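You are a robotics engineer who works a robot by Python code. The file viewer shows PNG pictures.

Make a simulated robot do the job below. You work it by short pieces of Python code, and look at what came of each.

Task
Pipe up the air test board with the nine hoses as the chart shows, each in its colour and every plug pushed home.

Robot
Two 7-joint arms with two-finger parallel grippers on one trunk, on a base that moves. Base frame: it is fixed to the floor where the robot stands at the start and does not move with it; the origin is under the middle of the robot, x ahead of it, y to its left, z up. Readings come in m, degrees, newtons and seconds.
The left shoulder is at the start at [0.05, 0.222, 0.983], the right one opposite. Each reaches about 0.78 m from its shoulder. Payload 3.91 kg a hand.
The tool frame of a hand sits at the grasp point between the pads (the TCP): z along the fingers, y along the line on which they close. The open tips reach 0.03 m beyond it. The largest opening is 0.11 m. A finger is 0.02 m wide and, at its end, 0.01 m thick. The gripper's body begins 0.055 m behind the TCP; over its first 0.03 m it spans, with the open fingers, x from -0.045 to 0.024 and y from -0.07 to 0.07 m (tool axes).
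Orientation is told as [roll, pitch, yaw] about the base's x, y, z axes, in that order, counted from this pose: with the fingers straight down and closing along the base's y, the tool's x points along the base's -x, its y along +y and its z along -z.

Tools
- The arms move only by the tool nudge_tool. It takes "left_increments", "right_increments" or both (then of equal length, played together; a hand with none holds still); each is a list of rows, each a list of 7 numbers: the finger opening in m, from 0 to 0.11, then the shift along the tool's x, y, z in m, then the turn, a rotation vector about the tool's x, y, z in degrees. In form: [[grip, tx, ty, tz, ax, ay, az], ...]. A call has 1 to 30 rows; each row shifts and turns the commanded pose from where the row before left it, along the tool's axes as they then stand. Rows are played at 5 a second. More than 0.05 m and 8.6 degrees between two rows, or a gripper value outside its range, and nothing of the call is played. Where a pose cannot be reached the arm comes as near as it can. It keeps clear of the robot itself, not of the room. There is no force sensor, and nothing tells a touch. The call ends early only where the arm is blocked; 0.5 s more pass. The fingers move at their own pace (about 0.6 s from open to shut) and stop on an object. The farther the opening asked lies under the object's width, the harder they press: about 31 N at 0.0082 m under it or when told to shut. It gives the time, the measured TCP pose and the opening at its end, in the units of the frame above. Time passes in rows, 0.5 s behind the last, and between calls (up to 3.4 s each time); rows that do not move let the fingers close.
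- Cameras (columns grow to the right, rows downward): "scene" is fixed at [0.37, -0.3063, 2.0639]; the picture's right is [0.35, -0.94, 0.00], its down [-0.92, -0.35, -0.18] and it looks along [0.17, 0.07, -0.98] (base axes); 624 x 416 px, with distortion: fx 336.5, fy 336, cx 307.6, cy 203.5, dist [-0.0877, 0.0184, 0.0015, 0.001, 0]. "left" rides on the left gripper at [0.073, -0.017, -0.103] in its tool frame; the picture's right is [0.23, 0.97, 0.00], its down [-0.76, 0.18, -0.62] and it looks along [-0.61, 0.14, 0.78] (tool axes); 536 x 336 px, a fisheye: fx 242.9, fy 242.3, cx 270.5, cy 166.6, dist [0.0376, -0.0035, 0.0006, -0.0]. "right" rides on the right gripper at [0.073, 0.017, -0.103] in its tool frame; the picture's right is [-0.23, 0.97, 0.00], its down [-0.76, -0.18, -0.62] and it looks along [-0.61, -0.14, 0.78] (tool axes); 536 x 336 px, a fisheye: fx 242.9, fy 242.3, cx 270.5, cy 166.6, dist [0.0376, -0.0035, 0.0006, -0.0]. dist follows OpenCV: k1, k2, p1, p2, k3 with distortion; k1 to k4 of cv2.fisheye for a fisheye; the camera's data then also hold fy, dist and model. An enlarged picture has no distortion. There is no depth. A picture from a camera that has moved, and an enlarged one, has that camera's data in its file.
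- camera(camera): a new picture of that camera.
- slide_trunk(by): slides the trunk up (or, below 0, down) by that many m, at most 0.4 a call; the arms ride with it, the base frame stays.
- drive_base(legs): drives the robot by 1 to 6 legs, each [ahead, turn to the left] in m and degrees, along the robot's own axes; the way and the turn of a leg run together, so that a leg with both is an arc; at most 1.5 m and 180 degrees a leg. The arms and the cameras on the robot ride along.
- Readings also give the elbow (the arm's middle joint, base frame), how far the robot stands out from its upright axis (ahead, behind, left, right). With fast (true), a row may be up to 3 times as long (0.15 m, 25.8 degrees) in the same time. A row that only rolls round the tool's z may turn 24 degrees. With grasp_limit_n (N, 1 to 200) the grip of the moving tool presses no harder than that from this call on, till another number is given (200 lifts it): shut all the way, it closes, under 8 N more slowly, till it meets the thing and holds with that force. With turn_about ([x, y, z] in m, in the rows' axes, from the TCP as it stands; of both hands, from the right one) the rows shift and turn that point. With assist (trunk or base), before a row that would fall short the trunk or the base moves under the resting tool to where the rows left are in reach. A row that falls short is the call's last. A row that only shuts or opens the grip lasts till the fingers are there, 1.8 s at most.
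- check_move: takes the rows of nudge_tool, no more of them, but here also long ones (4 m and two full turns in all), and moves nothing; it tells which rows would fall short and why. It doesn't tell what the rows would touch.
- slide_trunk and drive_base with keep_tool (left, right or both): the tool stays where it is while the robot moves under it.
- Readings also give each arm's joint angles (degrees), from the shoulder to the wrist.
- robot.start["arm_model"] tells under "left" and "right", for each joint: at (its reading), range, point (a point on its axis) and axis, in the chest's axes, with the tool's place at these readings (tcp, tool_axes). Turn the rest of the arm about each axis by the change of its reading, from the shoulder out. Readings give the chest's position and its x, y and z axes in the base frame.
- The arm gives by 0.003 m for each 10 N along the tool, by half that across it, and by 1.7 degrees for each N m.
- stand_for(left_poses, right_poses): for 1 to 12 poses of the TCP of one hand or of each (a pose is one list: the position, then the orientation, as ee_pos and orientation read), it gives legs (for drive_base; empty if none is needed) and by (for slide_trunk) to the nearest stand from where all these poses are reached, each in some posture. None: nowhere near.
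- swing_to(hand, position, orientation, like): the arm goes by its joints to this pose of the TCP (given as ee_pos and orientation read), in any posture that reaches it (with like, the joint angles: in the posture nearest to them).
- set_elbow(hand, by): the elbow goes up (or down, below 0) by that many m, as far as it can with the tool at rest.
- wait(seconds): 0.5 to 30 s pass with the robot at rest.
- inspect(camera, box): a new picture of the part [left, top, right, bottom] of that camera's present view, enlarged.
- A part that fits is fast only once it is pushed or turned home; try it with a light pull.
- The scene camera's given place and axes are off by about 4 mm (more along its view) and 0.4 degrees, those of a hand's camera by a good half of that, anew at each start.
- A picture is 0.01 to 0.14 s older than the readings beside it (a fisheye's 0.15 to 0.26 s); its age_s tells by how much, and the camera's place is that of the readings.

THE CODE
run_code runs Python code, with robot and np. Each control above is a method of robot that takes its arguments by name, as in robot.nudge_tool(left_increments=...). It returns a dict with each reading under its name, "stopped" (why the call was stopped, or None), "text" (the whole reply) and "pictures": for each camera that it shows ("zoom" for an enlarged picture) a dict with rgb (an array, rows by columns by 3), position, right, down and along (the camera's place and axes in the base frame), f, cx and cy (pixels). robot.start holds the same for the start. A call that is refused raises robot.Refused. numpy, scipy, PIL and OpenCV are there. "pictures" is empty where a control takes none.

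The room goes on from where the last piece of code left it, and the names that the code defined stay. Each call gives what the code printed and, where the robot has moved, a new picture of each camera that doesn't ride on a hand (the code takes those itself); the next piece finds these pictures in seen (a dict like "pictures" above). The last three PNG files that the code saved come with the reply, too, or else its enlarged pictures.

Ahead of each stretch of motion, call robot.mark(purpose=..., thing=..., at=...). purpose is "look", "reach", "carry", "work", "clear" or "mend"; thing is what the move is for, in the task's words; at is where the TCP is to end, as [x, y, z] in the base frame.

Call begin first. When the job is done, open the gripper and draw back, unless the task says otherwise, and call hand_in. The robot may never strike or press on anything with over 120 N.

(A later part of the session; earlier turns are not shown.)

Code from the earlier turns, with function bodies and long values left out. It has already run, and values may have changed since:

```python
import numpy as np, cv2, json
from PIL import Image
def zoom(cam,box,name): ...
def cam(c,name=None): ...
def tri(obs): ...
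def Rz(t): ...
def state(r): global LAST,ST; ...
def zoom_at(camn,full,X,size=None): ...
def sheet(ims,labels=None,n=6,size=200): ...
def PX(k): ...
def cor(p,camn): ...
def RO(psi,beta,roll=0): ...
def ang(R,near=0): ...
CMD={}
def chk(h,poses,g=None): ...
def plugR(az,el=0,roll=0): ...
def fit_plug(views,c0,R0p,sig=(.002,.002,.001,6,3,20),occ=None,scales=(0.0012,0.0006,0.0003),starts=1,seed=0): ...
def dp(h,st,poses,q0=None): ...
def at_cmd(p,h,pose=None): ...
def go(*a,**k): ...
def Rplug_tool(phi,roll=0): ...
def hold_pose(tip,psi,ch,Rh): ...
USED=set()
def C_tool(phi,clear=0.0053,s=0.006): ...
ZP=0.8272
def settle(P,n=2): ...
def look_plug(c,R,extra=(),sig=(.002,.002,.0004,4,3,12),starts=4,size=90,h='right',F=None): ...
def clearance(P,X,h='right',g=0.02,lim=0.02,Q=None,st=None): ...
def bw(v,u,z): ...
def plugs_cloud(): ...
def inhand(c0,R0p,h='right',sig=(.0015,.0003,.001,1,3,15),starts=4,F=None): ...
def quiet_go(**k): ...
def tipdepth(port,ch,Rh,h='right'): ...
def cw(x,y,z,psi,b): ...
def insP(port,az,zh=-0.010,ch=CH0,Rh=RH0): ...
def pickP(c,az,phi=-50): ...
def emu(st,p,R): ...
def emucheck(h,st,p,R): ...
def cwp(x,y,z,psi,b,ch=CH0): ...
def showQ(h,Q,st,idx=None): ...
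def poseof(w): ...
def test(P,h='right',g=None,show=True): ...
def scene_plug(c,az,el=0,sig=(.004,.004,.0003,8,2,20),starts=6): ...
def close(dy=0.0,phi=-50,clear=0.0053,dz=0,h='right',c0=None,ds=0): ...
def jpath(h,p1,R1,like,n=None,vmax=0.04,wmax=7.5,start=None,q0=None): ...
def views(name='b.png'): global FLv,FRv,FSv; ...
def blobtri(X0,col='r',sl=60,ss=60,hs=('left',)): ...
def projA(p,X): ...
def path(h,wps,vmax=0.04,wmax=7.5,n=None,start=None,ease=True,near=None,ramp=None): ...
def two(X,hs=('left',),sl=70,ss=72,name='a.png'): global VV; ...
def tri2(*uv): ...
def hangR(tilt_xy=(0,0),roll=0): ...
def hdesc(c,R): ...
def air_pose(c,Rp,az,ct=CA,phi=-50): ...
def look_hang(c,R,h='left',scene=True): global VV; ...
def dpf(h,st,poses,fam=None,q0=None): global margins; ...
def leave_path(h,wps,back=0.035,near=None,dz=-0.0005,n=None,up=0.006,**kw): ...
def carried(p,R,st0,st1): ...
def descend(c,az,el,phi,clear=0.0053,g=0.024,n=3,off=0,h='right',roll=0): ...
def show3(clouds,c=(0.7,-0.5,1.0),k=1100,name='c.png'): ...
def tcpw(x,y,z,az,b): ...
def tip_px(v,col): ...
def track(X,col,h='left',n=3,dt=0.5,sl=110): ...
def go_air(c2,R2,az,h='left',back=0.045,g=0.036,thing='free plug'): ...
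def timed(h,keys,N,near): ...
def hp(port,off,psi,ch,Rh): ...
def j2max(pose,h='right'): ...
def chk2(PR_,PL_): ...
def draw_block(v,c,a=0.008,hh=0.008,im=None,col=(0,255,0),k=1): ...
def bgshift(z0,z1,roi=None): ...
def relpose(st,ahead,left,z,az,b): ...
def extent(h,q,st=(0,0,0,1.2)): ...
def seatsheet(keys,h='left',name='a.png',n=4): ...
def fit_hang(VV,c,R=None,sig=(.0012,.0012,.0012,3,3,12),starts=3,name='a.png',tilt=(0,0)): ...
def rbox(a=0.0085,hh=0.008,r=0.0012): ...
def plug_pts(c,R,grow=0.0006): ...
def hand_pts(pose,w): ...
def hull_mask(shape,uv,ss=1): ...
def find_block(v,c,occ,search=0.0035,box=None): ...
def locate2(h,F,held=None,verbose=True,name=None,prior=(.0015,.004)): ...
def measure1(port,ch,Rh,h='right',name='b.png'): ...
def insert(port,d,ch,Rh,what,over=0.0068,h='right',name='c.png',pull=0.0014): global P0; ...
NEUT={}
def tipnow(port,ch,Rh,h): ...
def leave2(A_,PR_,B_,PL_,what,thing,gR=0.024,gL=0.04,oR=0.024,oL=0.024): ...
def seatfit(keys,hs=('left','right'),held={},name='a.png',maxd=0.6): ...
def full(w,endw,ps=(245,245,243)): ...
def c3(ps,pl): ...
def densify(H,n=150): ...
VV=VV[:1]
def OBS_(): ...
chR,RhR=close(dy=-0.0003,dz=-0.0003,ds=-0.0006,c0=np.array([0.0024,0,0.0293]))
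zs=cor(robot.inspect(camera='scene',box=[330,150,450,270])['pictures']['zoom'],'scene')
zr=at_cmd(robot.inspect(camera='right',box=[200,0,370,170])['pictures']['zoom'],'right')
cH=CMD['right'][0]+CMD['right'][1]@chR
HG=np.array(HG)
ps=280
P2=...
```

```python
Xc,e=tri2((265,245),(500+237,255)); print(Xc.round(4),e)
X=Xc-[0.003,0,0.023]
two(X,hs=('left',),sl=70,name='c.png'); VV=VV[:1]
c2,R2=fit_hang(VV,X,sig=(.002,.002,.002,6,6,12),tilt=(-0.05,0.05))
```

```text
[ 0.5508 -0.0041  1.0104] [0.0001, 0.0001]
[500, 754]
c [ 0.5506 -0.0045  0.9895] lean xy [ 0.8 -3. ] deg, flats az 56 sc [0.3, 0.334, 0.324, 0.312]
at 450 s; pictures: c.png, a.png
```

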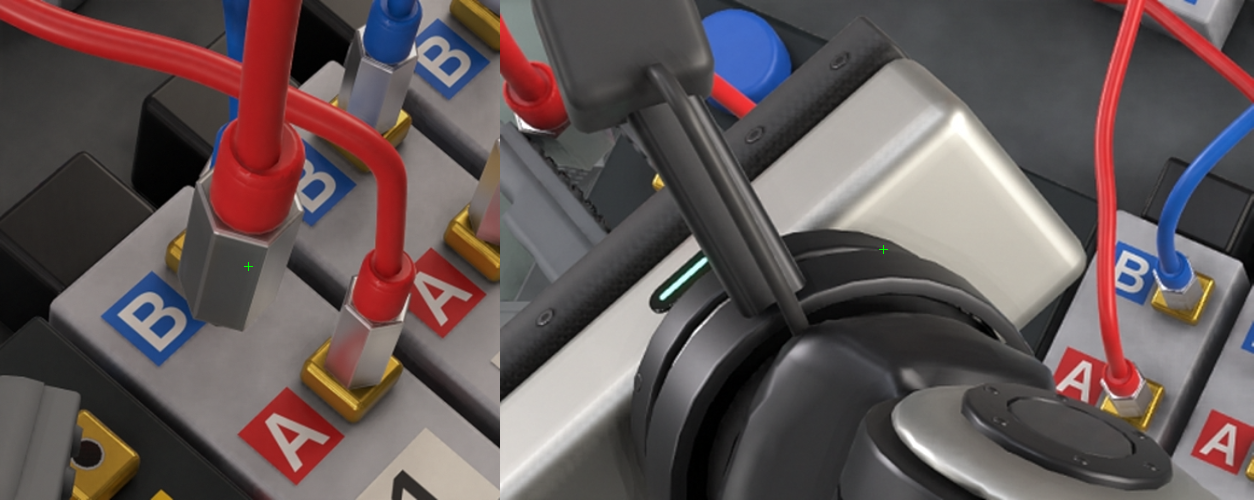

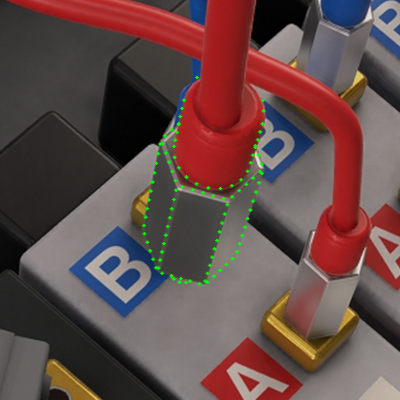

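```python
out=[]
for tx in (-0.15,0,0.15):
    for ty in (-0.15,0,0.15):
        for r_ in (0,20,40):
            Rr=hangR((tx,ty),roll=r_); out.append(fit_plug(VV,Xc+0.022*Rr[:,0],Rr,sig=(.0012,.0012,.0012,4,4,12),starts=1,scales=(0.001,0.0005,0.0003)))
out.sort(key=lambda o:-o[2])
for o in out[:6]: print(hdesc(o[0],o[1]),round(o[2],3))
Image.fromarray(sheet([o[3][0] for o in out[:3]],None,3,400)).save('a.png')
```

```text
c [ 0.5507 -0.0047  0.9892] lean xy [ 0.8 -2.9] deg, flats az 56 0.339
c [ 0.5511 -0.0055  0.9882] lean xy [ 0.9 -3.1] deg, flats az 56 0.333
c [ 0.551  -0.0055  0.9882] lean xy [ 0.9 -3.1] deg, flats az 56 0.329
c [ 0.5522 -0.0037  0.9887] lean xy [ 4.8 -0. ] deg, flats az 17 0.324
c [ 0.5525 -0.0039  0.9883] lean xy [5.5 0.2] deg, flats az 18 0.313
c [ 0.5505 -0.0043  0.9899] lean xy [ 0.6 -3. ] deg, flats az 56 0.311
at 450 s; pictures: a.png
```

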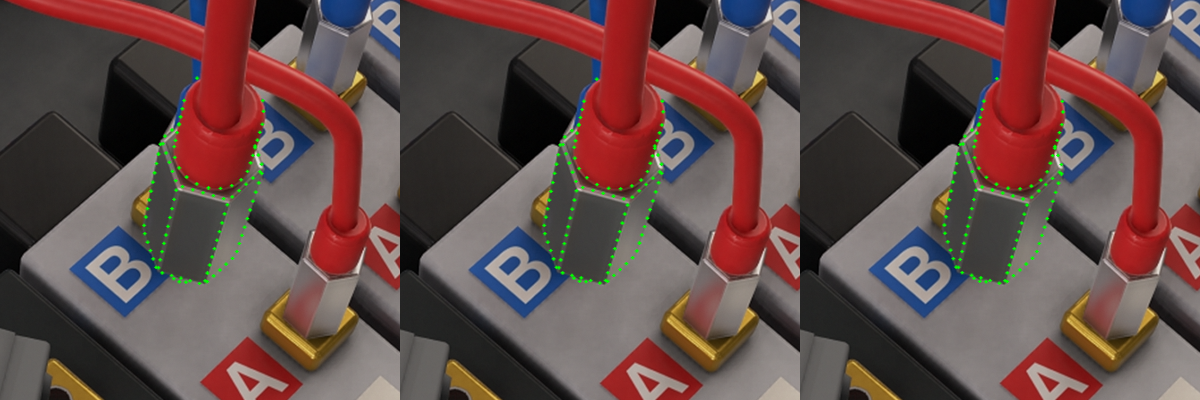

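```python
c2,R2=out[0][:2]
c2,R2=go_air(c2,R2,-38,'left',thing='free plug of the last red hose')
```

```text
left 6 1304 5 [-47. 123.  20. 134.  -4. -13. -80.] every row is in reach
left t=451.7 cmd [0.5342 0.0089 1.0057] err mm [-0.4 -0.4 -0.3] deg [-0.32 -0.13  0.1 ] w 0.0366 q [  62   76  -80  135 -124   32   23] elb [0.22 0.31 1.16] chest 1.203
c [ 0.5501 -0.0037  0.9912] lean xy [ 1.7 -4.2] deg, flats az 58 sc 0.269 | in tool [ 0.9 -0.4 24.9] phi -48.6 side 0.4 roll 25
at 452 s; pictures: scene, b.png
```

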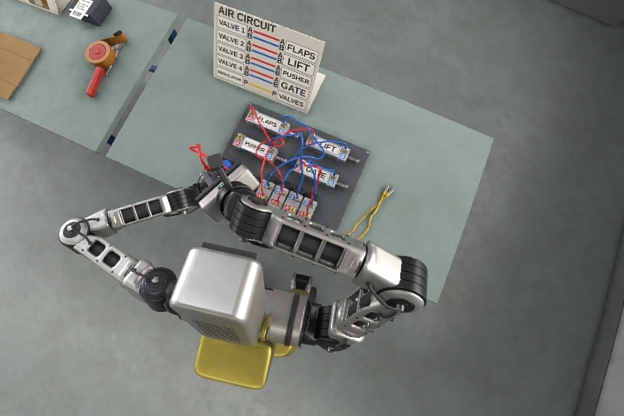

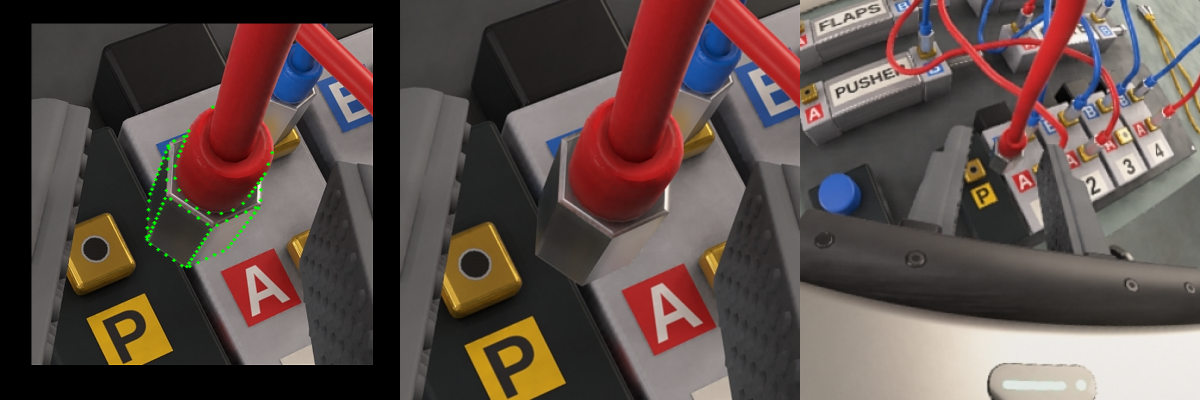

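```python
p,R=CMD['left']; p=p+R@np.array([0.0,-0.0004,-0.0005])
go(left=[(p,R)]*3,gl=[0.022,0.0,0.0],free=False)
chL,RhL,vis,z=inhand(np.array([0,0,0.027]),Rplug_tool(-49,28),h='left',sig=(.0015,.0004,.001,2,3,20),starts=6); Image.fromarray(sheet([vis,z['rgb']],None,2,400)).save('a.png')
zs2=cor(robot.inspect(camera='scene',box=[225,105,335,215])['pictures']['zoom'],'scene'); Image.fromarray(cv2.resize(zs2['rgb'],None,fx=1.44,fy=1.44)).save('b.png')
```

```text
left t=452.9 cmd [0.5341 0.0094 1.0059] err mm [-1.  -0.   0.1] deg [-0.28 -0.11  0.09] w 0.0124 q [  62   76  -80  135 -123   32   23] elb [0.22 0.31 1.16] chest 1.203
left in hand c [ 0.05  0.1  26.98] phi -49.3 side -0.1 roll 27 tip [-16.62   0.04  41.33] sc 0.310
at 453 s; pictures: scene, a.png, b.png
```

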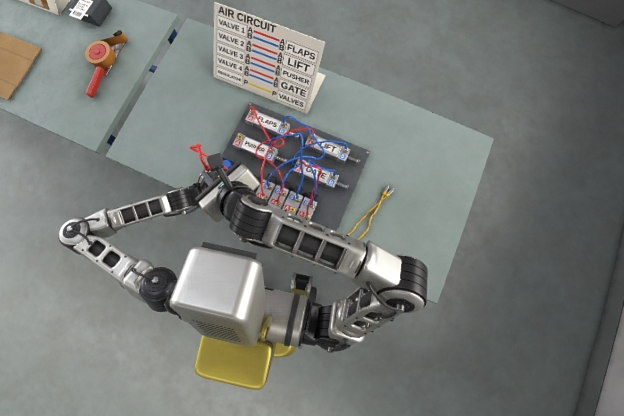

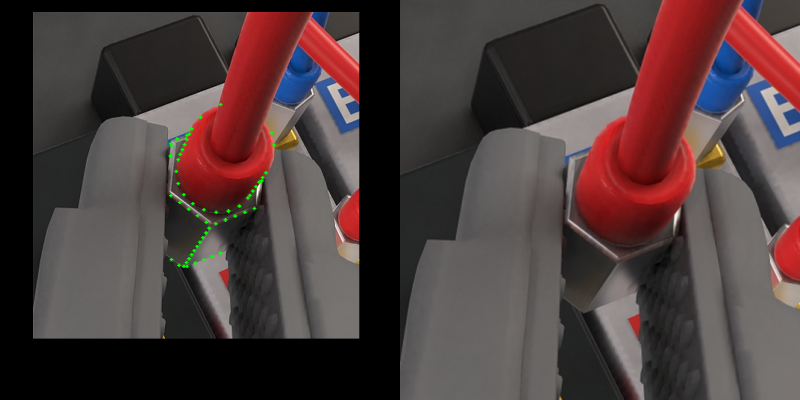

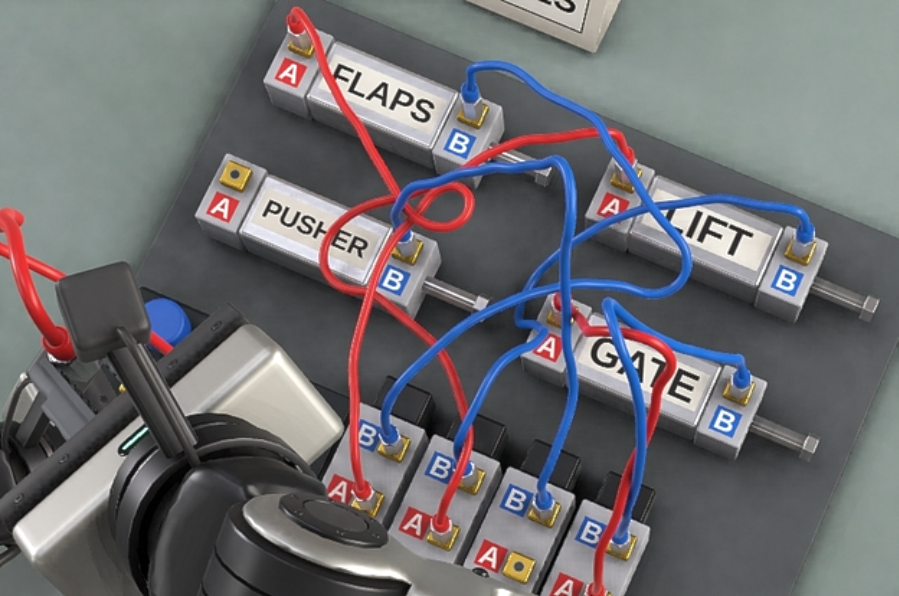

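```python
N=22
for psR in (196,188):
    PR_=timed('right',[(7,*cwp(0.52,-0.10,1.20,220,-50,chR)),(13,*hp('3A',[-0.004,0.012,0.14],psR+4,chR,RhR)),(18,*hp('3A',[0,0,0.04],psR,chR,RhR)),(22,*hp('3A',[0,0,0.006],psR,chR,RhR))],N,244)
    test(PR_); clearance(PR_,OBS_(),'right',0.013)
PL_=timed('left',[(7,*cwp(0.62,0.05,0.995,135,-50,chL)),(13,*hp('PA',[-0.02,0.0,0.07],126,chL,RhL)),(18,*hp('PA',[0,0,0.03],122,chL,RhL)),(22,*hp('PA',[0,0,0.006],122,chL,RhL))],N,140)
test(PL_,'left'); clearance(PL_+[hold_pose(PX('PA')+[0,0,-0.011],122,chL,RhL)],OBS_(),'left',0.013,lim=0.03)
print(chk2(PR_,PL_))
print([round(float(np.linalg.norm(a[0]+a[1]@chR-b[0]-b[1]@chL)),2) for a,b in zip(PR_,PL_)])
print(chk('right',PR_+[hold_pose(PX('3A')+[0,0,-0.018],188,chR,RhR)]))
```

```text
right max step 0.034 m 4.6 deg
right 22 559 2 [ 101.    2. -137.  132. -153.   86.  144.] every row is in reach
  min 0.019 finger row 21/22 at [ 0.54 -0.2   0.88] | close: 21:fi19
right max step 0.034 m 5.8 deg
right 22 396 5 [  98.    0. -132.  129. -146.   92.  146.] every row is in reach
  min 0.019 finger row 21/22 at [ 0.54 -0.2   0.88] | close: 21:fi19
left max step 0.022 m 1.7 deg
left 22 173 11 [ 70.  43. -84.  57. -49.  53. -77.] every row is in reach
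  min 0.001 finger row 22/23 at [0.73 0.11 0.88] | close: 19:fi27 20:fi21 21:fi18 22:fi1
every row is in reach
[0.38, 0.37, 0.35, 0.32, 0.3, 0.28, 0.27, 0.27, 0.28, 0.29, 0.31, 0.32, 0.33, 0.33, 0.34, 0.34, 0.34, 0.34, 0.34, 0.34, 0.34, 0.34]
every row is in reach
at 453 s; pictures: scene
```

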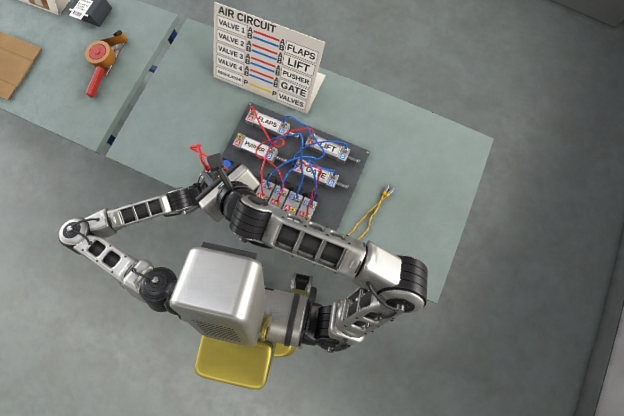

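```python
robot.mark(purpose='carry',thing='red hose valve 3 A - PUSHER A',at=PL_[-1][0].tolist())
go(right=settle(PR_,1),left=settle(PL_,1),gr=0.0,gl=0.0); views('b.png')
_=zoom('scene',[225,105,335,215],'a')
```

```text
right t=457.6 cmd [ 0.5169 -0.1905  0.9264] err mm [0.3 0.1 1.6] deg [-0.17 -0.02 -0.02] w 0.0143 q [ 100   -2 -134  130 -145   91  148] elb [ 0.54 -0.35  1.24] chest 1.202
left t=457.6 cmd [0.7183 0.1156 0.9261] err mm [ 0.2 -0.3  0.6] deg [-0.01 -0.02  0.15] w 0.0124 q [ 64  44 -73  58 -58  56 -73] elb [0.36 0.24 1.11] chest 1.202
a 1246.2 416.0 370.9 (414, 624, 3)
at 458 s; pictures: scene, b.png, a.png
```

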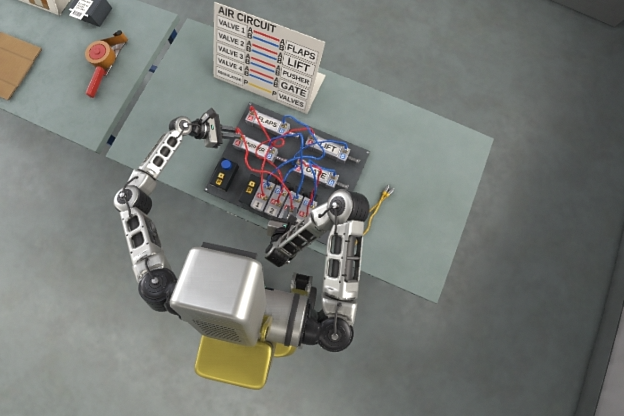

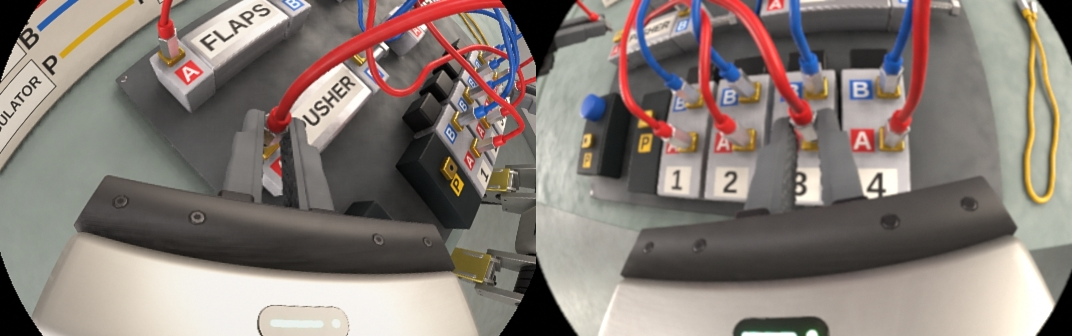

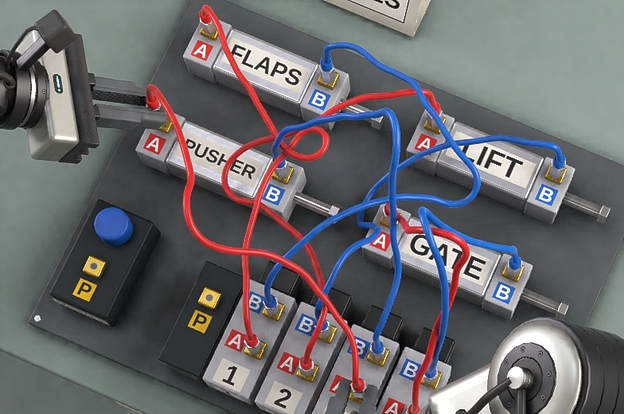

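```python
dL,chL,RhL=measure1('PA',chL,RhL,'left','b.png')
```

```text
left in hand c [ 0.    0.06 27.01] phi -49.2 side -0.1 roll 27 tip [-16.64   0.02  41.39] sc 0.329
left cam shift mm [0.2  0.02 0.97] deg [-0.01 -0.01  0.12] FA:0.1 PB:0.1 VP:0.1 1A:0.0 1B:0.2 2A:0.2 2B:0.1 4A:0.3 4B:0.0
tool dev [0.3  0.01 0.97] tip-port [ 0.41 -0.02  6.99] tilt [ 0.  -0.1] axial change 0.05
at 458 s; pictures: c.png, b.png
```

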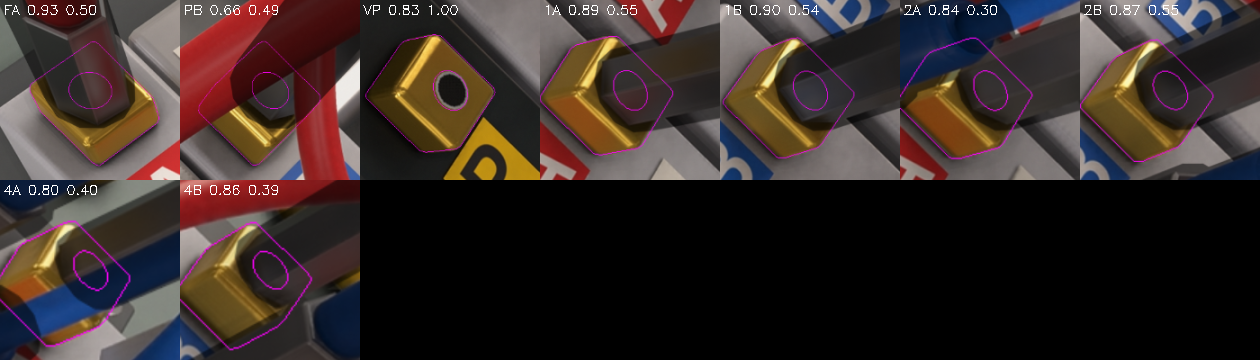

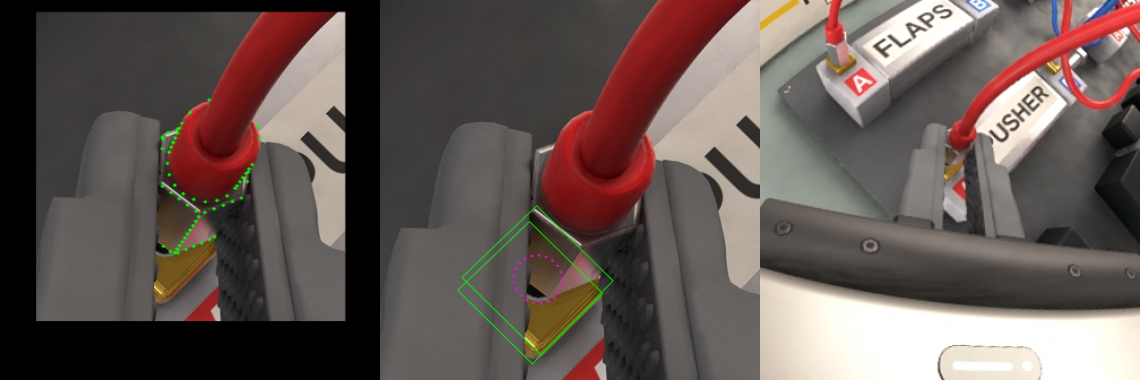

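```python
res=insert('PA',dL,chL,RhL,'red hose into PUSHER A',over=0.0072,h='left',name='a.png')
dR,chR,RhR=measure1('3A',chR,RhR,'right','b.png')
```

```text
entered tip [ 0.07 -0.47 -3.91] dev [ 0.4 -0.4  2.6] slide in hand 0.00
pressed tip [  0.21  -0.59 -11.66] dev [ 0.6 -0.5  6.5] slide in hand 0.03
pressed more tip [  0.25  -0.58 -11.68] dev [ 0.6 -0.5  7.6] slide in hand 0.03
load mm 6.6
pulled tip [ -0.02  -0.53 -11.57] dev [ 0.3 -0.5 -0.3] slide in hand 0.03
pull mm -1.3
right in hand c [ 1.77  0.08 29.8 ] phi -50.4 side -0.0 roll -5 tip [-15.17   0.06  43.83] sc 0.344
right cam shift mm [0.29 0.04 0.47] deg [-0.03 -0.    0.  ] RP:0.1 1A:0.2 1B:0.1 2A:0.3 2B:0.1 3A:0.4 3B:0.2 4A:0.6 4B:0.3
tool dev [ 0.29 -0.03  0.46] tip-port [-0.09  0.01  6.42] tilt [-0.9  0.1] axial change 0.25
at 462 s; pictures: scene, a.png, c.png, b.png
```

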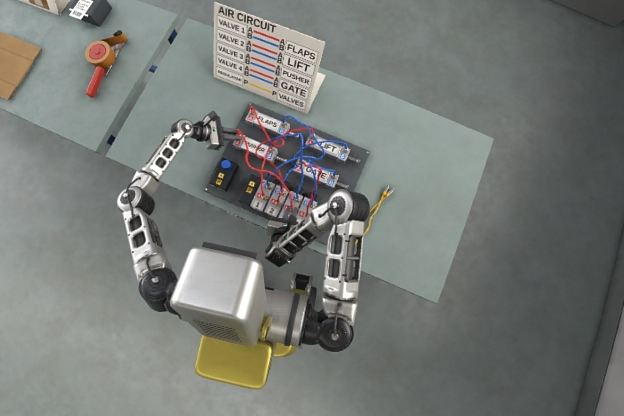

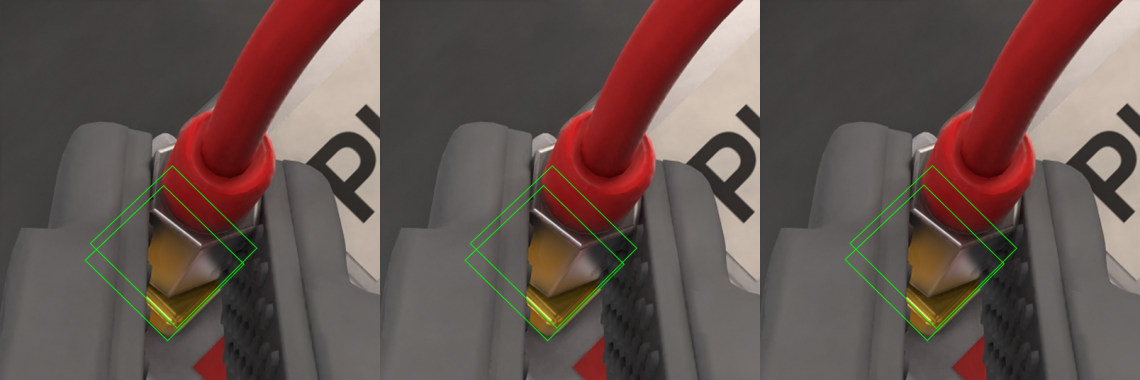

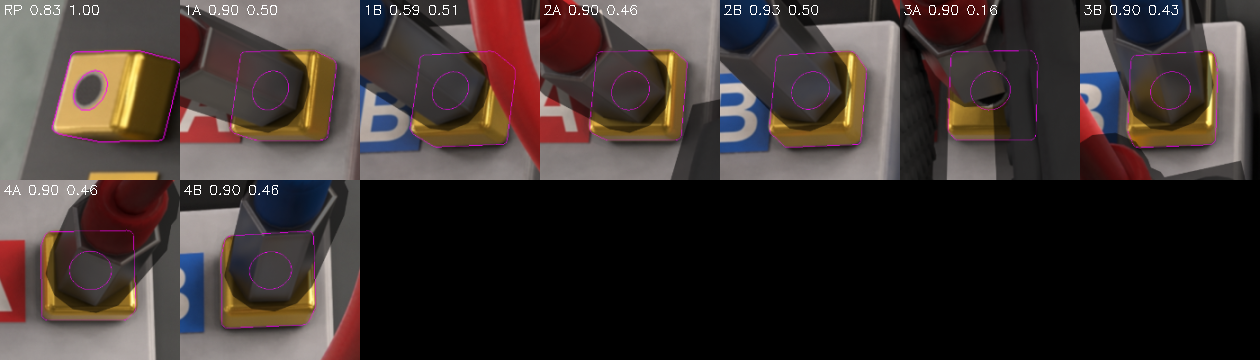

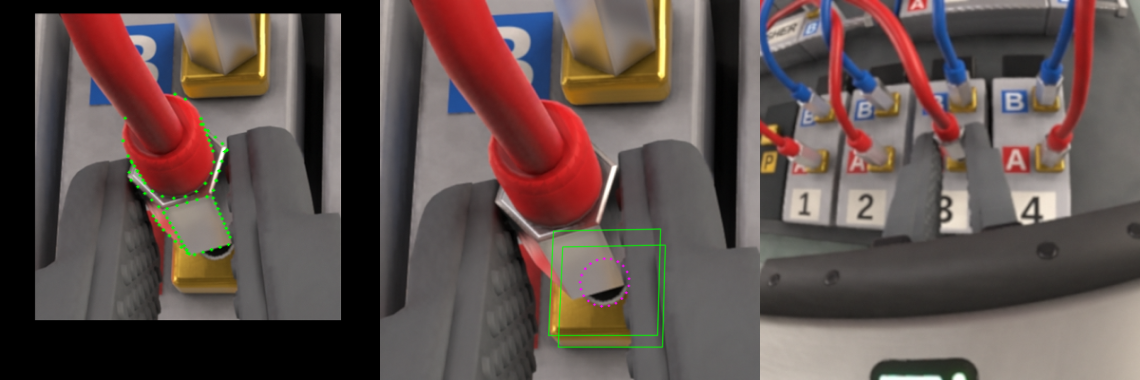

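```python
seatsheet(['PA','PB','1A','1B'],'right','b.png')
res=insert('3A',dR,chR,RhR,'red hose into valve 3 A',over=0.0072,h='right',name='a.png'); print(len(USED))
```

```text
right cam shift mm [-0.01 -0.65  0.32] deg [ 0.01  0.   -0.02] RP:0.0
entered tip [ 0.16  0.11 -3.4 ] dev [0.5 0.1 2.6] slide in hand 0.00
pressed tip [ 0.06  0.04 -9.73] dev [0.6 0.1 8.1] slide in hand 0.13
load mm 7.6
pulled tip [-0.14 -0.03 -9.4 ] dev [ 0.4  0.1 -0.6] slide in hand 0.12
pull mm -1.1
16
at 465 s; pictures: scene, b.png, a.png
```

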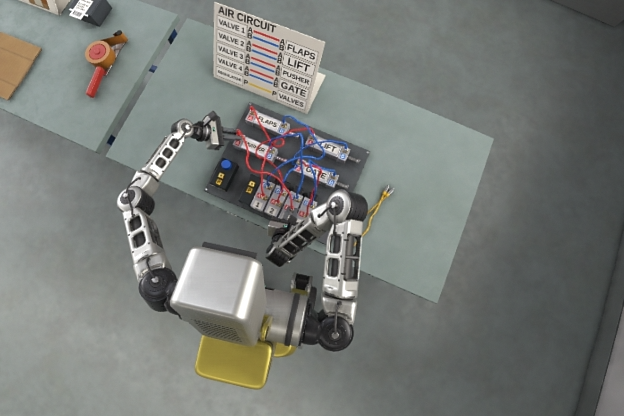

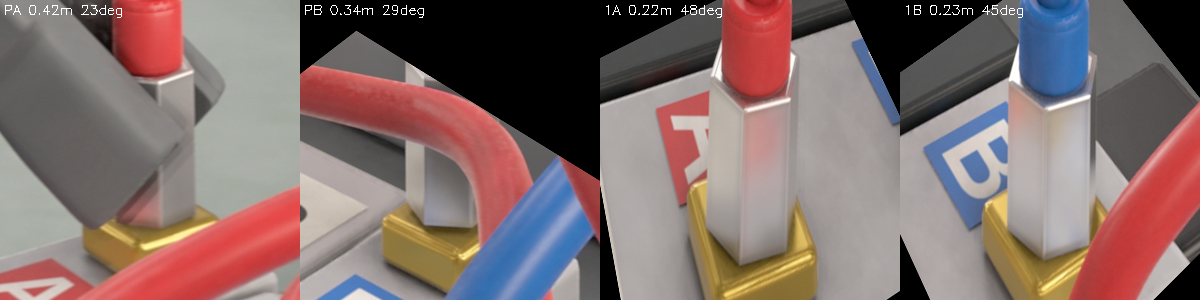

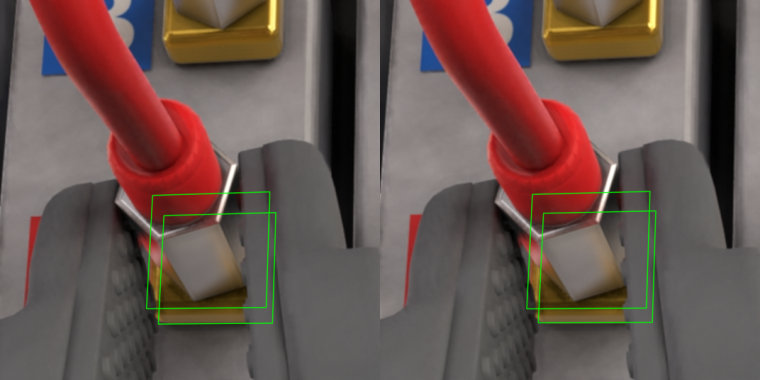

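```python
seatsheet(['3A','3B','2A','PB'],'left','a.png')
seatfit(['PA','PB','3B'],hs=('right',),held={'right':(chR,RhR)},name='b.png')
ys=[]
for c_,az_ in (((0.748,-0.485,ZP),-3),((0.745,-0.504,ZP),-20)):
    c1,R1,vis,z=scene_plug(c_,az_); ys.append((c1,R1,vis,z))
Image.fromarray(sheet([ys[0][2],ys[1][2],ys[0][3]['rgb']],None,3,420)).save('c.png')
```

```text
left cam shift mm [-1.64 -0.91 -1.59] deg [-0.07 -0.24  0.36] VP:0.1
PA [-0.3  0.2  0.2] n xy [ 1.2 -0.3] deg, flats az 32 sc 0.19
PB unseen
3B [ 0.4 -0.   0.3] lean xy [-1.3 -0.1] deg, flats az 32 sc 0.38
scene c [ 0.7467 -0.4859  0.8272] az -6.9 el -2.3 roll 0 sc 0.417
scene c [ 0.7435 -0.5035  0.8272] az -24.8 el -0.7 roll -0 sc 0.387
at 465 s; pictures: a.png, b.png, c.png
```

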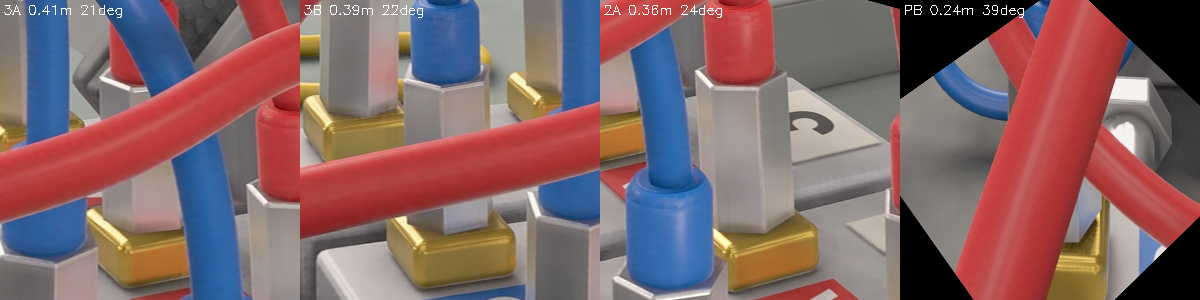

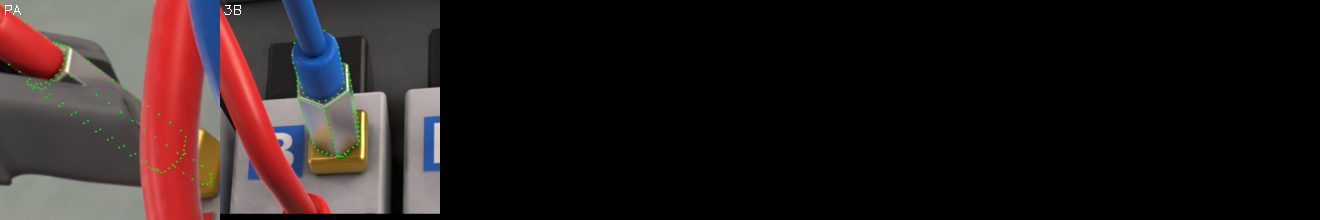

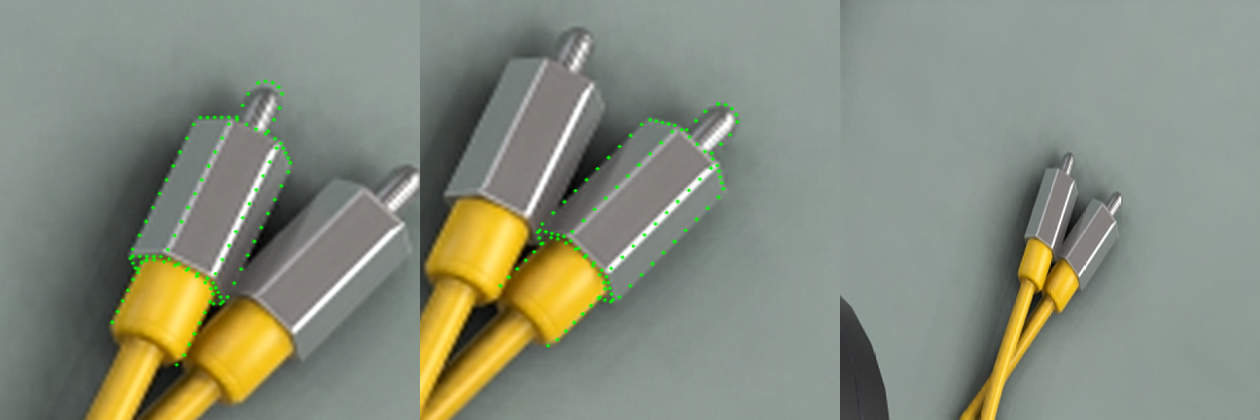

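```python
cY=np.array([0.7467,-0.4859,ZP]); azY=353.1
pg=cY-RO(azY,40)@C_tool(-50,0.004,s=-0.0165)
A_,PR_=leave_path('right',[cwp(0.485,-0.205,0.985,195,-44),cwp(0.47,-0.29,1.07,235,-25),cwp(0.57,-0.42,1.04,295,10),(pg+[-0.005,0,0.07],azY,40),(pg+[0,0,0.022],azY,40)],near=188,dz=NEUT['right'],back=0.035,up=0.01)
test(A_+PR_); clearance(PR_,OBS_(),'right',0.024,lim=0.03)
B_,PL_=leave_path('left',[cwp(0.675,0.175,0.985,122,-52),cwp(0.58,0.14,1.045,121,-55),(np.array([0.497,0.085,1.066]),120,-56)],near=122,dz=NEUT['left'],back=0.035,up=0.006,n=len(PR_))
test(B_+PL_,'left'); clearance(PL_,OBS_(),'left',0.024)
print(chk2(A_+PR_,B_+PL_))
```

```text
right 33 1000000000 -99 None right hand would fall short: row 6, 7, 8, 9, 10, 11, 12, 13, 14, 15, 16, 17, 18, 19, 20, 21, 22, 23, 24 (row 6: joint 4 at its end (1 is at the shoulder); short by 0.041 m and 8.0 degrees; another posture of the arm reaches the last pose; with assist the robot
  min 0.003 finger row 0/30 at [ 0.53 -0.19  0.92] | close: 0:fi3
left 33 90 21 [ -2.  66.  10. 123. -70.  67. -43.] every row is in reach
  min 0.000 finger row 0/30 at [0.73 0.1  0.89] | close: 0:fi0 1:fi0 2:fi7 3:fi19
right hand would fall short: row 6, 7, 8, 9, 10, 11, 12, 13, 14, 15, 16, 17, 18, 19, 20, 21, 22, 23, 24 (row 6: joint 4 at its end (1 is at the shoulder); short by 0.041 m and 8.0 degrees; another posture of the arm reaches the last pose; with assist the robot looks for a place from which the rows are in reach)
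at 465 s; pictures: scene
```

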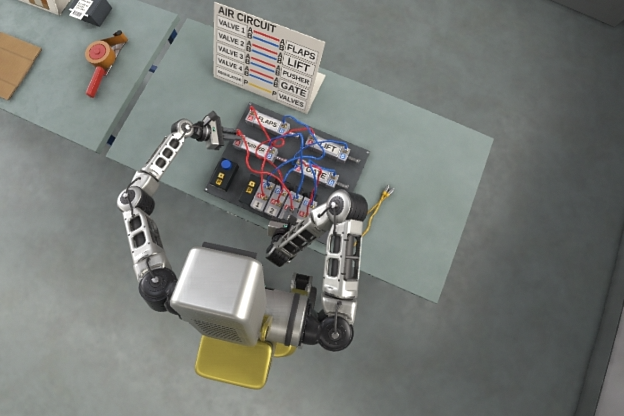

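```python
opts={
1:[cwp(0.49,-0.20,0.965,190,-42),cwp(0.485,-0.27,1.0,205,-15),cwp(0.53,-0.38,1.0,250,0),cwp(0.64,-0.46,0.97,315,22)],
2:[cwp(0.49,-0.20,0.97,190,-40),cwp(0.49,-0.27,1.01,200,-10),cwp(0.55,-0.39,1.01,245,8),cwp(0.65,-0.46,0.97,315,26)],
3:[cwp(0.49,-0.20,0.96,192,-42),cwp(0.485,-0.27,0.98,212,-20),cwp(0.54,-0.38,0.98,262,0),cwp(0.65,-0.46,0.96,320,24)],
}
for k,w in opts.items():
    A_,PR_=leave_path('right',w+[(pg+[-0.008,0,0.06],azY-3,39),(pg+[0,0,0.022],azY,40)],near=188,dz=NEUT['right'],back=0.035,up=0.008)
    print(k); test(A_+PR_); clearance(PR_,OBS_(),'right',0.024,lim=0.03)
```

```text
1
right 33 1000000000 -99 None right hand would fall short: row 6, 7, 8, 9, 10, 11, 12, 13, 14, 15, 16 (row 6: joint 4 at its end (1 is at the shoulder); short by 0.007 m and 2.0 degrees; another posture of the arm reaches the last pose; with assist the robot looks for a place from which th
  min 0.004 finger row 0/30 at [ 0.53 -0.19  0.92] | close: 0:fi4
2
right 34 742 1 [  75.   61. -105.   95. -147.   47.  -98.] every row is in reach
  min 0.004 finger row 0/31 at [ 0.53 -0.19  0.92] | close: 0:fi4
3
right 32 1000000000 -99 None right hand would fall short: row 7, 8, 9, 10, 11, 12, 13, 14, 15, 16, 17, 18, 19 (row 7: joint 4 at its end (1 is at the shoulder); short by 0.013 m and 5.0 degrees; another posture of the arm reaches the last pose; with assist the robot looks for a place from
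  min 0.003 finger row 0/29 at [ 0.53 -0.19  0.92] | close: 0:fi3
at 465 s; pictures: scene
```

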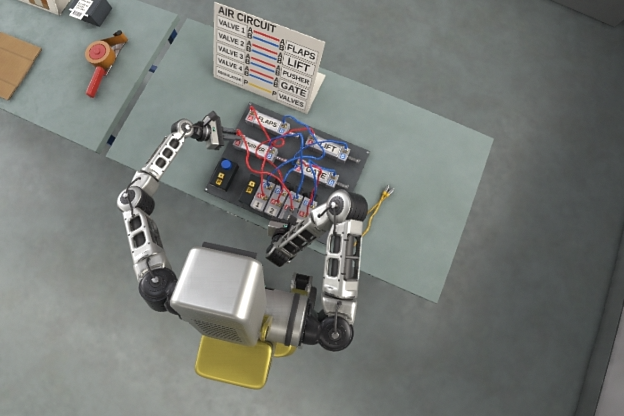

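```python
opts={
4:[cwp(0.492,-0.205,0.965,188,-38),cwp(0.495,-0.28,0.985,193,-10),cwp(0.555,-0.39,0.99,235,10),cwp(0.655,-0.46,0.96,310,26)],
5:[cwp(0.492,-0.205,0.965,188,-36),cwp(0.495,-0.285,0.985,195,-4),cwp(0.565,-0.39,0.985,240,10),cwp(0.66,-0.46,0.955,312,26)],
}
for k,w in opts.items():
    A_,PR_=leave_path('right',w+[(pg+[-0.008,0,0.06],azY-3,39),(pg+[0,0,0.022],azY,40)],near=188,dz=NEUT['right'],back=0.035,up=0.008)
    print(k); test(A_+PR_); clearance(PR_,OBS_(),'right',0.024,lim=0.04)
    print(dp('right',ST,PR_,LAST['right_joint angles'])[1][::3,3].round())
```

```text
4
right 35 683 2 [  75.   61. -105.   95. -147.   47.  -98.] every row is in reach
  min 0.004 finger row 0/32 at [ 0.53 -0.19  0.92] | close: 0:fi4 1:fi36
[131. 142. 139. 130. 121. 116. 114. 115. 115. 110.  97.]
5
right 35 636 3 [  82.   60. -115.   95. -147.   45.  -94.] every row is in reach
  min 0.004 finger row 0/32 at [ 0.53 -0.19  0.92] | close: 0:fi4 1:fi36
[131. 141. 137. 129. 121. 115. 113. 114. 114. 110.  97.]
at 465 s; pictures: scene
```

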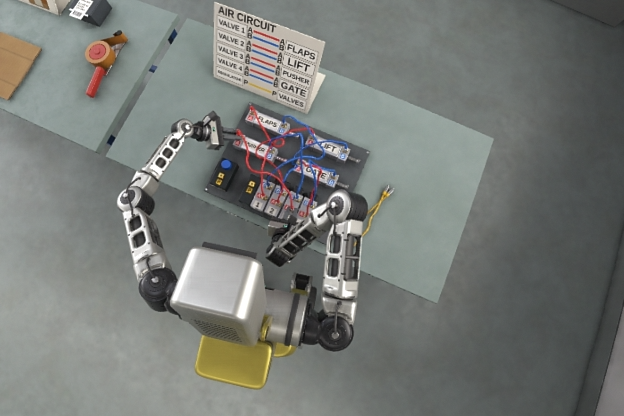

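```python
B_,PL_=leave_path('left',[cwp(0.675,0.175,0.985,122,-52),cwp(0.58,0.14,1.045,121,-55),(np.array([0.497,0.085,1.066]),120,-56)],near=122,dz=NEUT['left'],back=0.035,up=0.006,n=len(PR_))
ok=leave2(A_,PR_,B_,PL_,'plugs of the red hose valve 3 A - PUSHER A','plug of the yellow hose',gR=0.0175)
cY2=np.array([0.7435,-0.5035,ZP])
c1,R1,vis,v=look_plug(cY,plugR(-6.9,0,0),size=100); c1b,R1b,visb,vb=look_plug(cY2,plugR(-24.8,0,0),size=100)
Image.fromarray(sheet(vis+visb+[v['rgb']],None,3,420)).save('a.png'); views('b.png')
```

```text
right t=474.1 cmd [ 0.7517 -0.4865  0.8741] err mm [-1.1 -0.3  0.3] deg [0.16 0.08 0.03] w 0.0170 q [  88   59 -123   96 -146   43  -90] elb [ 0.46 -0.64  1.18] chest 1.198
left t=474.1 cmd [0.497 0.085 1.066] err mm [-0.7  0.4 -1.7] deg [-0.06  0.1   0.03] w 0.0400 q [ 57  92 -64 124 -46  45 -60] elb [0.14 0.31 1.21] chest 1.198
c [ 0.7481 -0.4864  0.8276] az -6.9 el -4.7 roll -3 sc 0.270
c [ 0.7443 -0.5039  0.8274] az -24.8 el -0.1 roll 2 sc 0.250
at 474 s; pictures: scene, a.png, b.png
```

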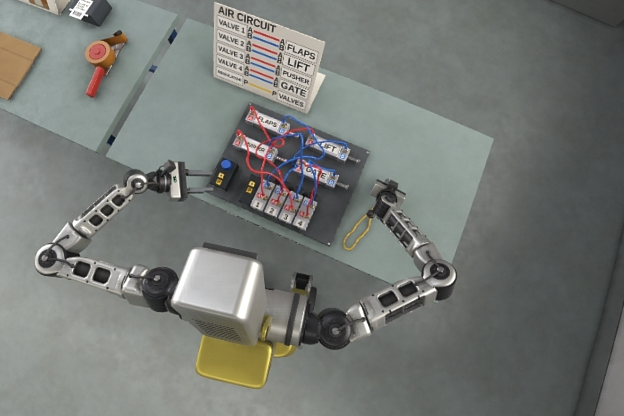

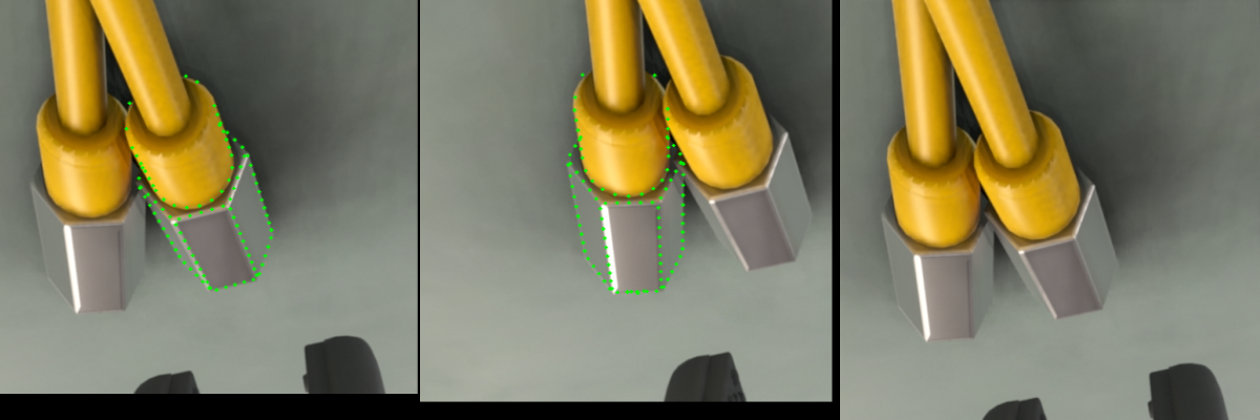

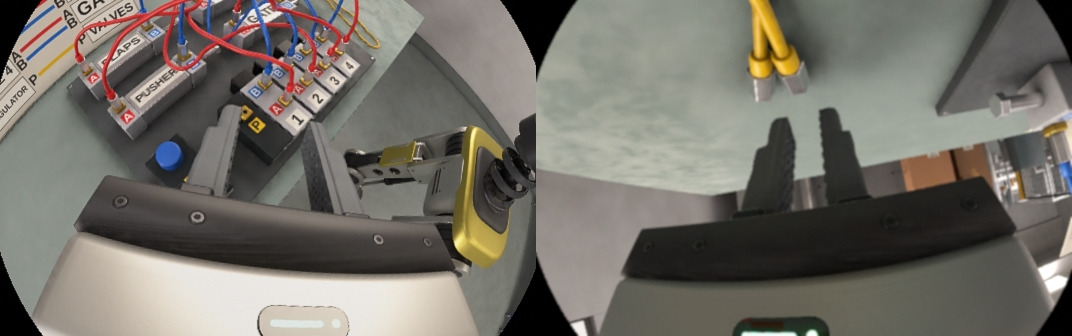

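```python
cY=np.array([0.7481,-0.4864,ZP]); Rg=RO(azY,40); aY=plugR(-6.9,0)[:,0]
pg=cY-Rg@C_tool(-50,0.004,s=-0.0155)
robot.mark(purpose='work',thing='part the two yellow plugs',at=pg.tolist())
P=path('right',[(pg,azY,40)],n=3,ease=False,near=azY); P=settle(P,1)
go(right=P,gr=0.0175,free=False)
F=at_cmd(cam('right'),'right'); v=zoom_at('right',F,cY+[0,-0.008,0],110); Image.fromarray(v['rgb']).save('a.png')
```

```text
right t=475.0 cmd [ 0.7521 -0.4869  0.8521] err mm [-0.3 -1.1  2.3] deg [-0.01 -0.1   0.1 ] w 0.0169 q [  85   57 -122   94 -149   41  -88] elb [ 0.46 -0.63  1.17] chest 1.199
at 475 s; pictures: scene, a.png
```

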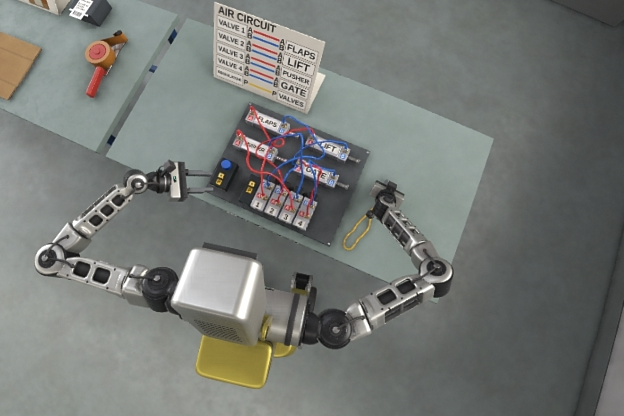

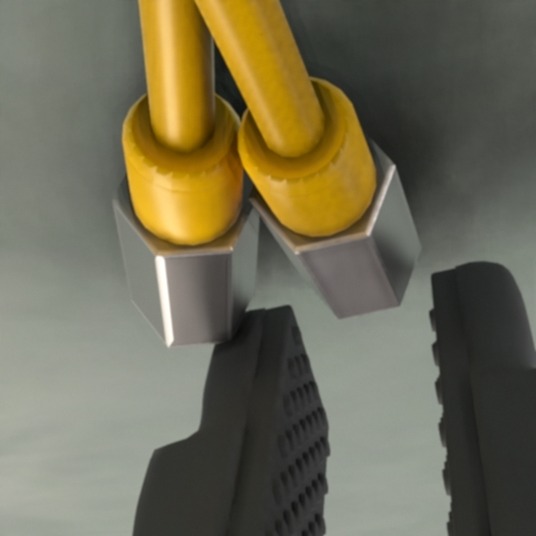

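```python
p0=CMD['right'][0]; gs=[0.027,0.037,0.047,0.057,0.066,0.072,0.072]; bk=[0,0.0005,0.002,0.004,0.0065,0.008,0.008]
go(right=[(p0-aY*b,Rg) for b in bk],gr=gs,free=False)
F=at_cmd(cam('right'),'right'); v=zoom_at('right',F,cY+[0,-0.015,0],150); Image.fromarray(v['rgb']).save('a.png')
```

```text
right t=477.0 cmd [ 0.7442 -0.4859  0.8521] err mm [ 0.  -0.1 -0.6] deg [-0.11 -0.29 -0.16] w 0.0718 q [  84   58 -122   96 -151   43  -86] elb [ 0.46 -0.64  1.17] chest 1.198
at 477 s; pictures: scene, a.png
```

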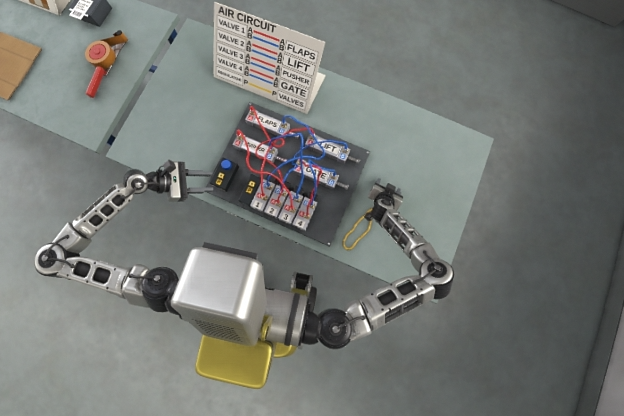

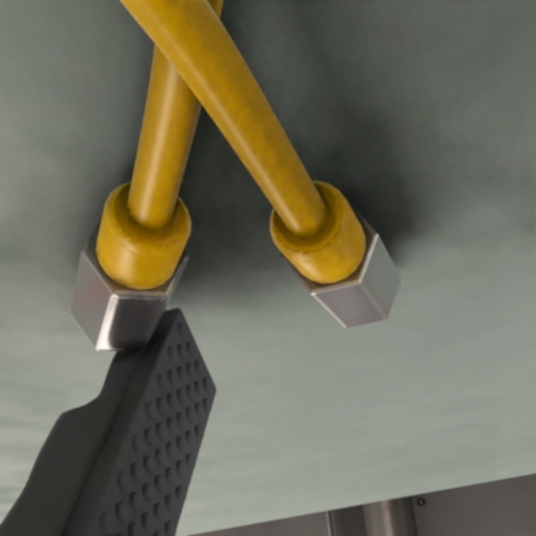

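```python
c1,R1,vis,v=look_plug(cY,plugR(-6.9,-5,0),size=100,sig=(.002,.002,.0005,4,3,12)); c1b,R1b,visb,vb=look_plug(np.array([0.738,-0.523,ZP]),plugR(-35,0,0),size=100,sig=(.003,.003,.0004,6,3,12),starts=8)
Image.fromarray(sheet(vis+visb,None,2,420)).save('a.png')
a=R1[:,0]; n=np.cross([0,0,1.],a); 
for s in (-0.024,-0.012,0,0.012): 
    q=c1b+s*R1b[:,0]+0.0075*np.cross([0,0,1.],R1b[:,0])-c1; print(s,'along %.1f lateral %.1f'%(q@a*1e3,q@n*1e3))
```

```text
c [ 0.7453 -0.4886  0.8272] az -5.1 el -4.8 roll -1 sc 0.239
c [ 0.7306 -0.5217  0.827 ] az -42.2 el -0.8 roll 2 sc 0.227
-0.024 along -26.2 lateral -13.7
-0.012 along -16.7 lateral -20.9
0 along -7.1 lateral -28.1
0.012 along 2.4 lateral -35.3
at 477 s; pictures: a.png
```

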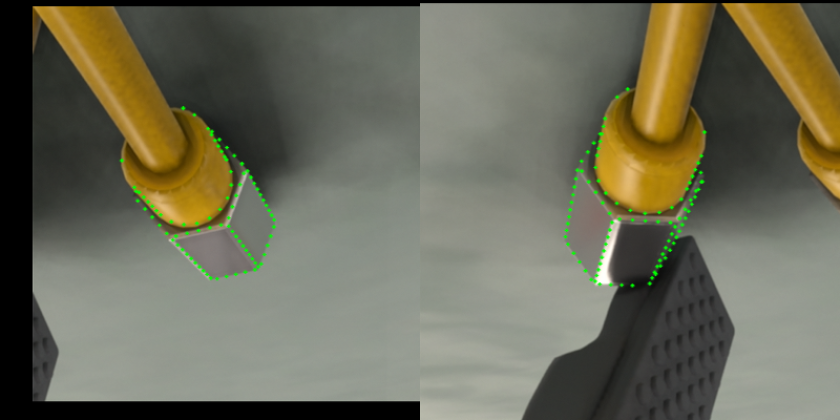

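```python
cY=np.array([0.7453,-0.4886,0.8275]); azY=354.7; elY=-4.5; Rg2=RO(azY,40+elY); pg=cY-Rg2@C_tool(-50,0.005)
p0,R0c=CMD['right']; a0=ang(R0c,353); a1=np.array([azY,40+elY,0])
k0=p0+R0c@np.array([0.0098,0,0.0295]); k1=pg+Rg2@np.array([0.0098,0,0.0295]); print(k0,k1)
P=[]
for u in (0.02,0.12,0.4,0.75,1,1,1):
    R=RO(*(a0+(a1-a0)*u)); P.append((k0+(k1-k0)*u-R@np.array([0.0098,0,0.0295]),R))
robot.mark(purpose='reach',thing='plug of the yellow hose',at=pg.tolist())
go(right=P,gr=[0.052,0.034,0.0225,0.0225,0.0225,0.0225,0.0225],free=False)
c1,R1,vis,v=look_plug(cY,plugR(-5.3,elY,0),sig=(.0015,.002,.0008,4,4,15)); ct=Rg2.T@(c1-pg); f=np.radians(50); k=ct-[0.0098,0,0.0295]
print('in tool',(ct*1e3).round(1),'above corner %.1f, ahead %.1f'%(-(k[0]*np.cos(f)+k[2]*np.sin(f))*1e3,(-k[0]*np.sin(f)+k[2]*np.cos(f))*1e3))
Image.fromarray(sheet(vis+[v['rgb']],None,2,450)).save('b.png')
```

```text
[ 0.7555 -0.4873  0.8232] [ 0.739 -0.488  0.823]
right t=478.5 cmd [ 0.7298 -0.4872  0.8527] err mm [ 0.3 -0.6  0.3] deg [-0.24  0.02 -0.17] w 0.0229 q [  87   60 -124   97 -143   42  -93] elb [ 0.45 -0.64  1.18] chest 1.198
c [ 0.7424 -0.4893  0.8265] az -5.9 el -4.0 roll 5 sc 0.201
in tool [ 4.9 -1.  28.7] above corner 3.8, ahead 3.3
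at 479 s; pictures: scene, b.png
```

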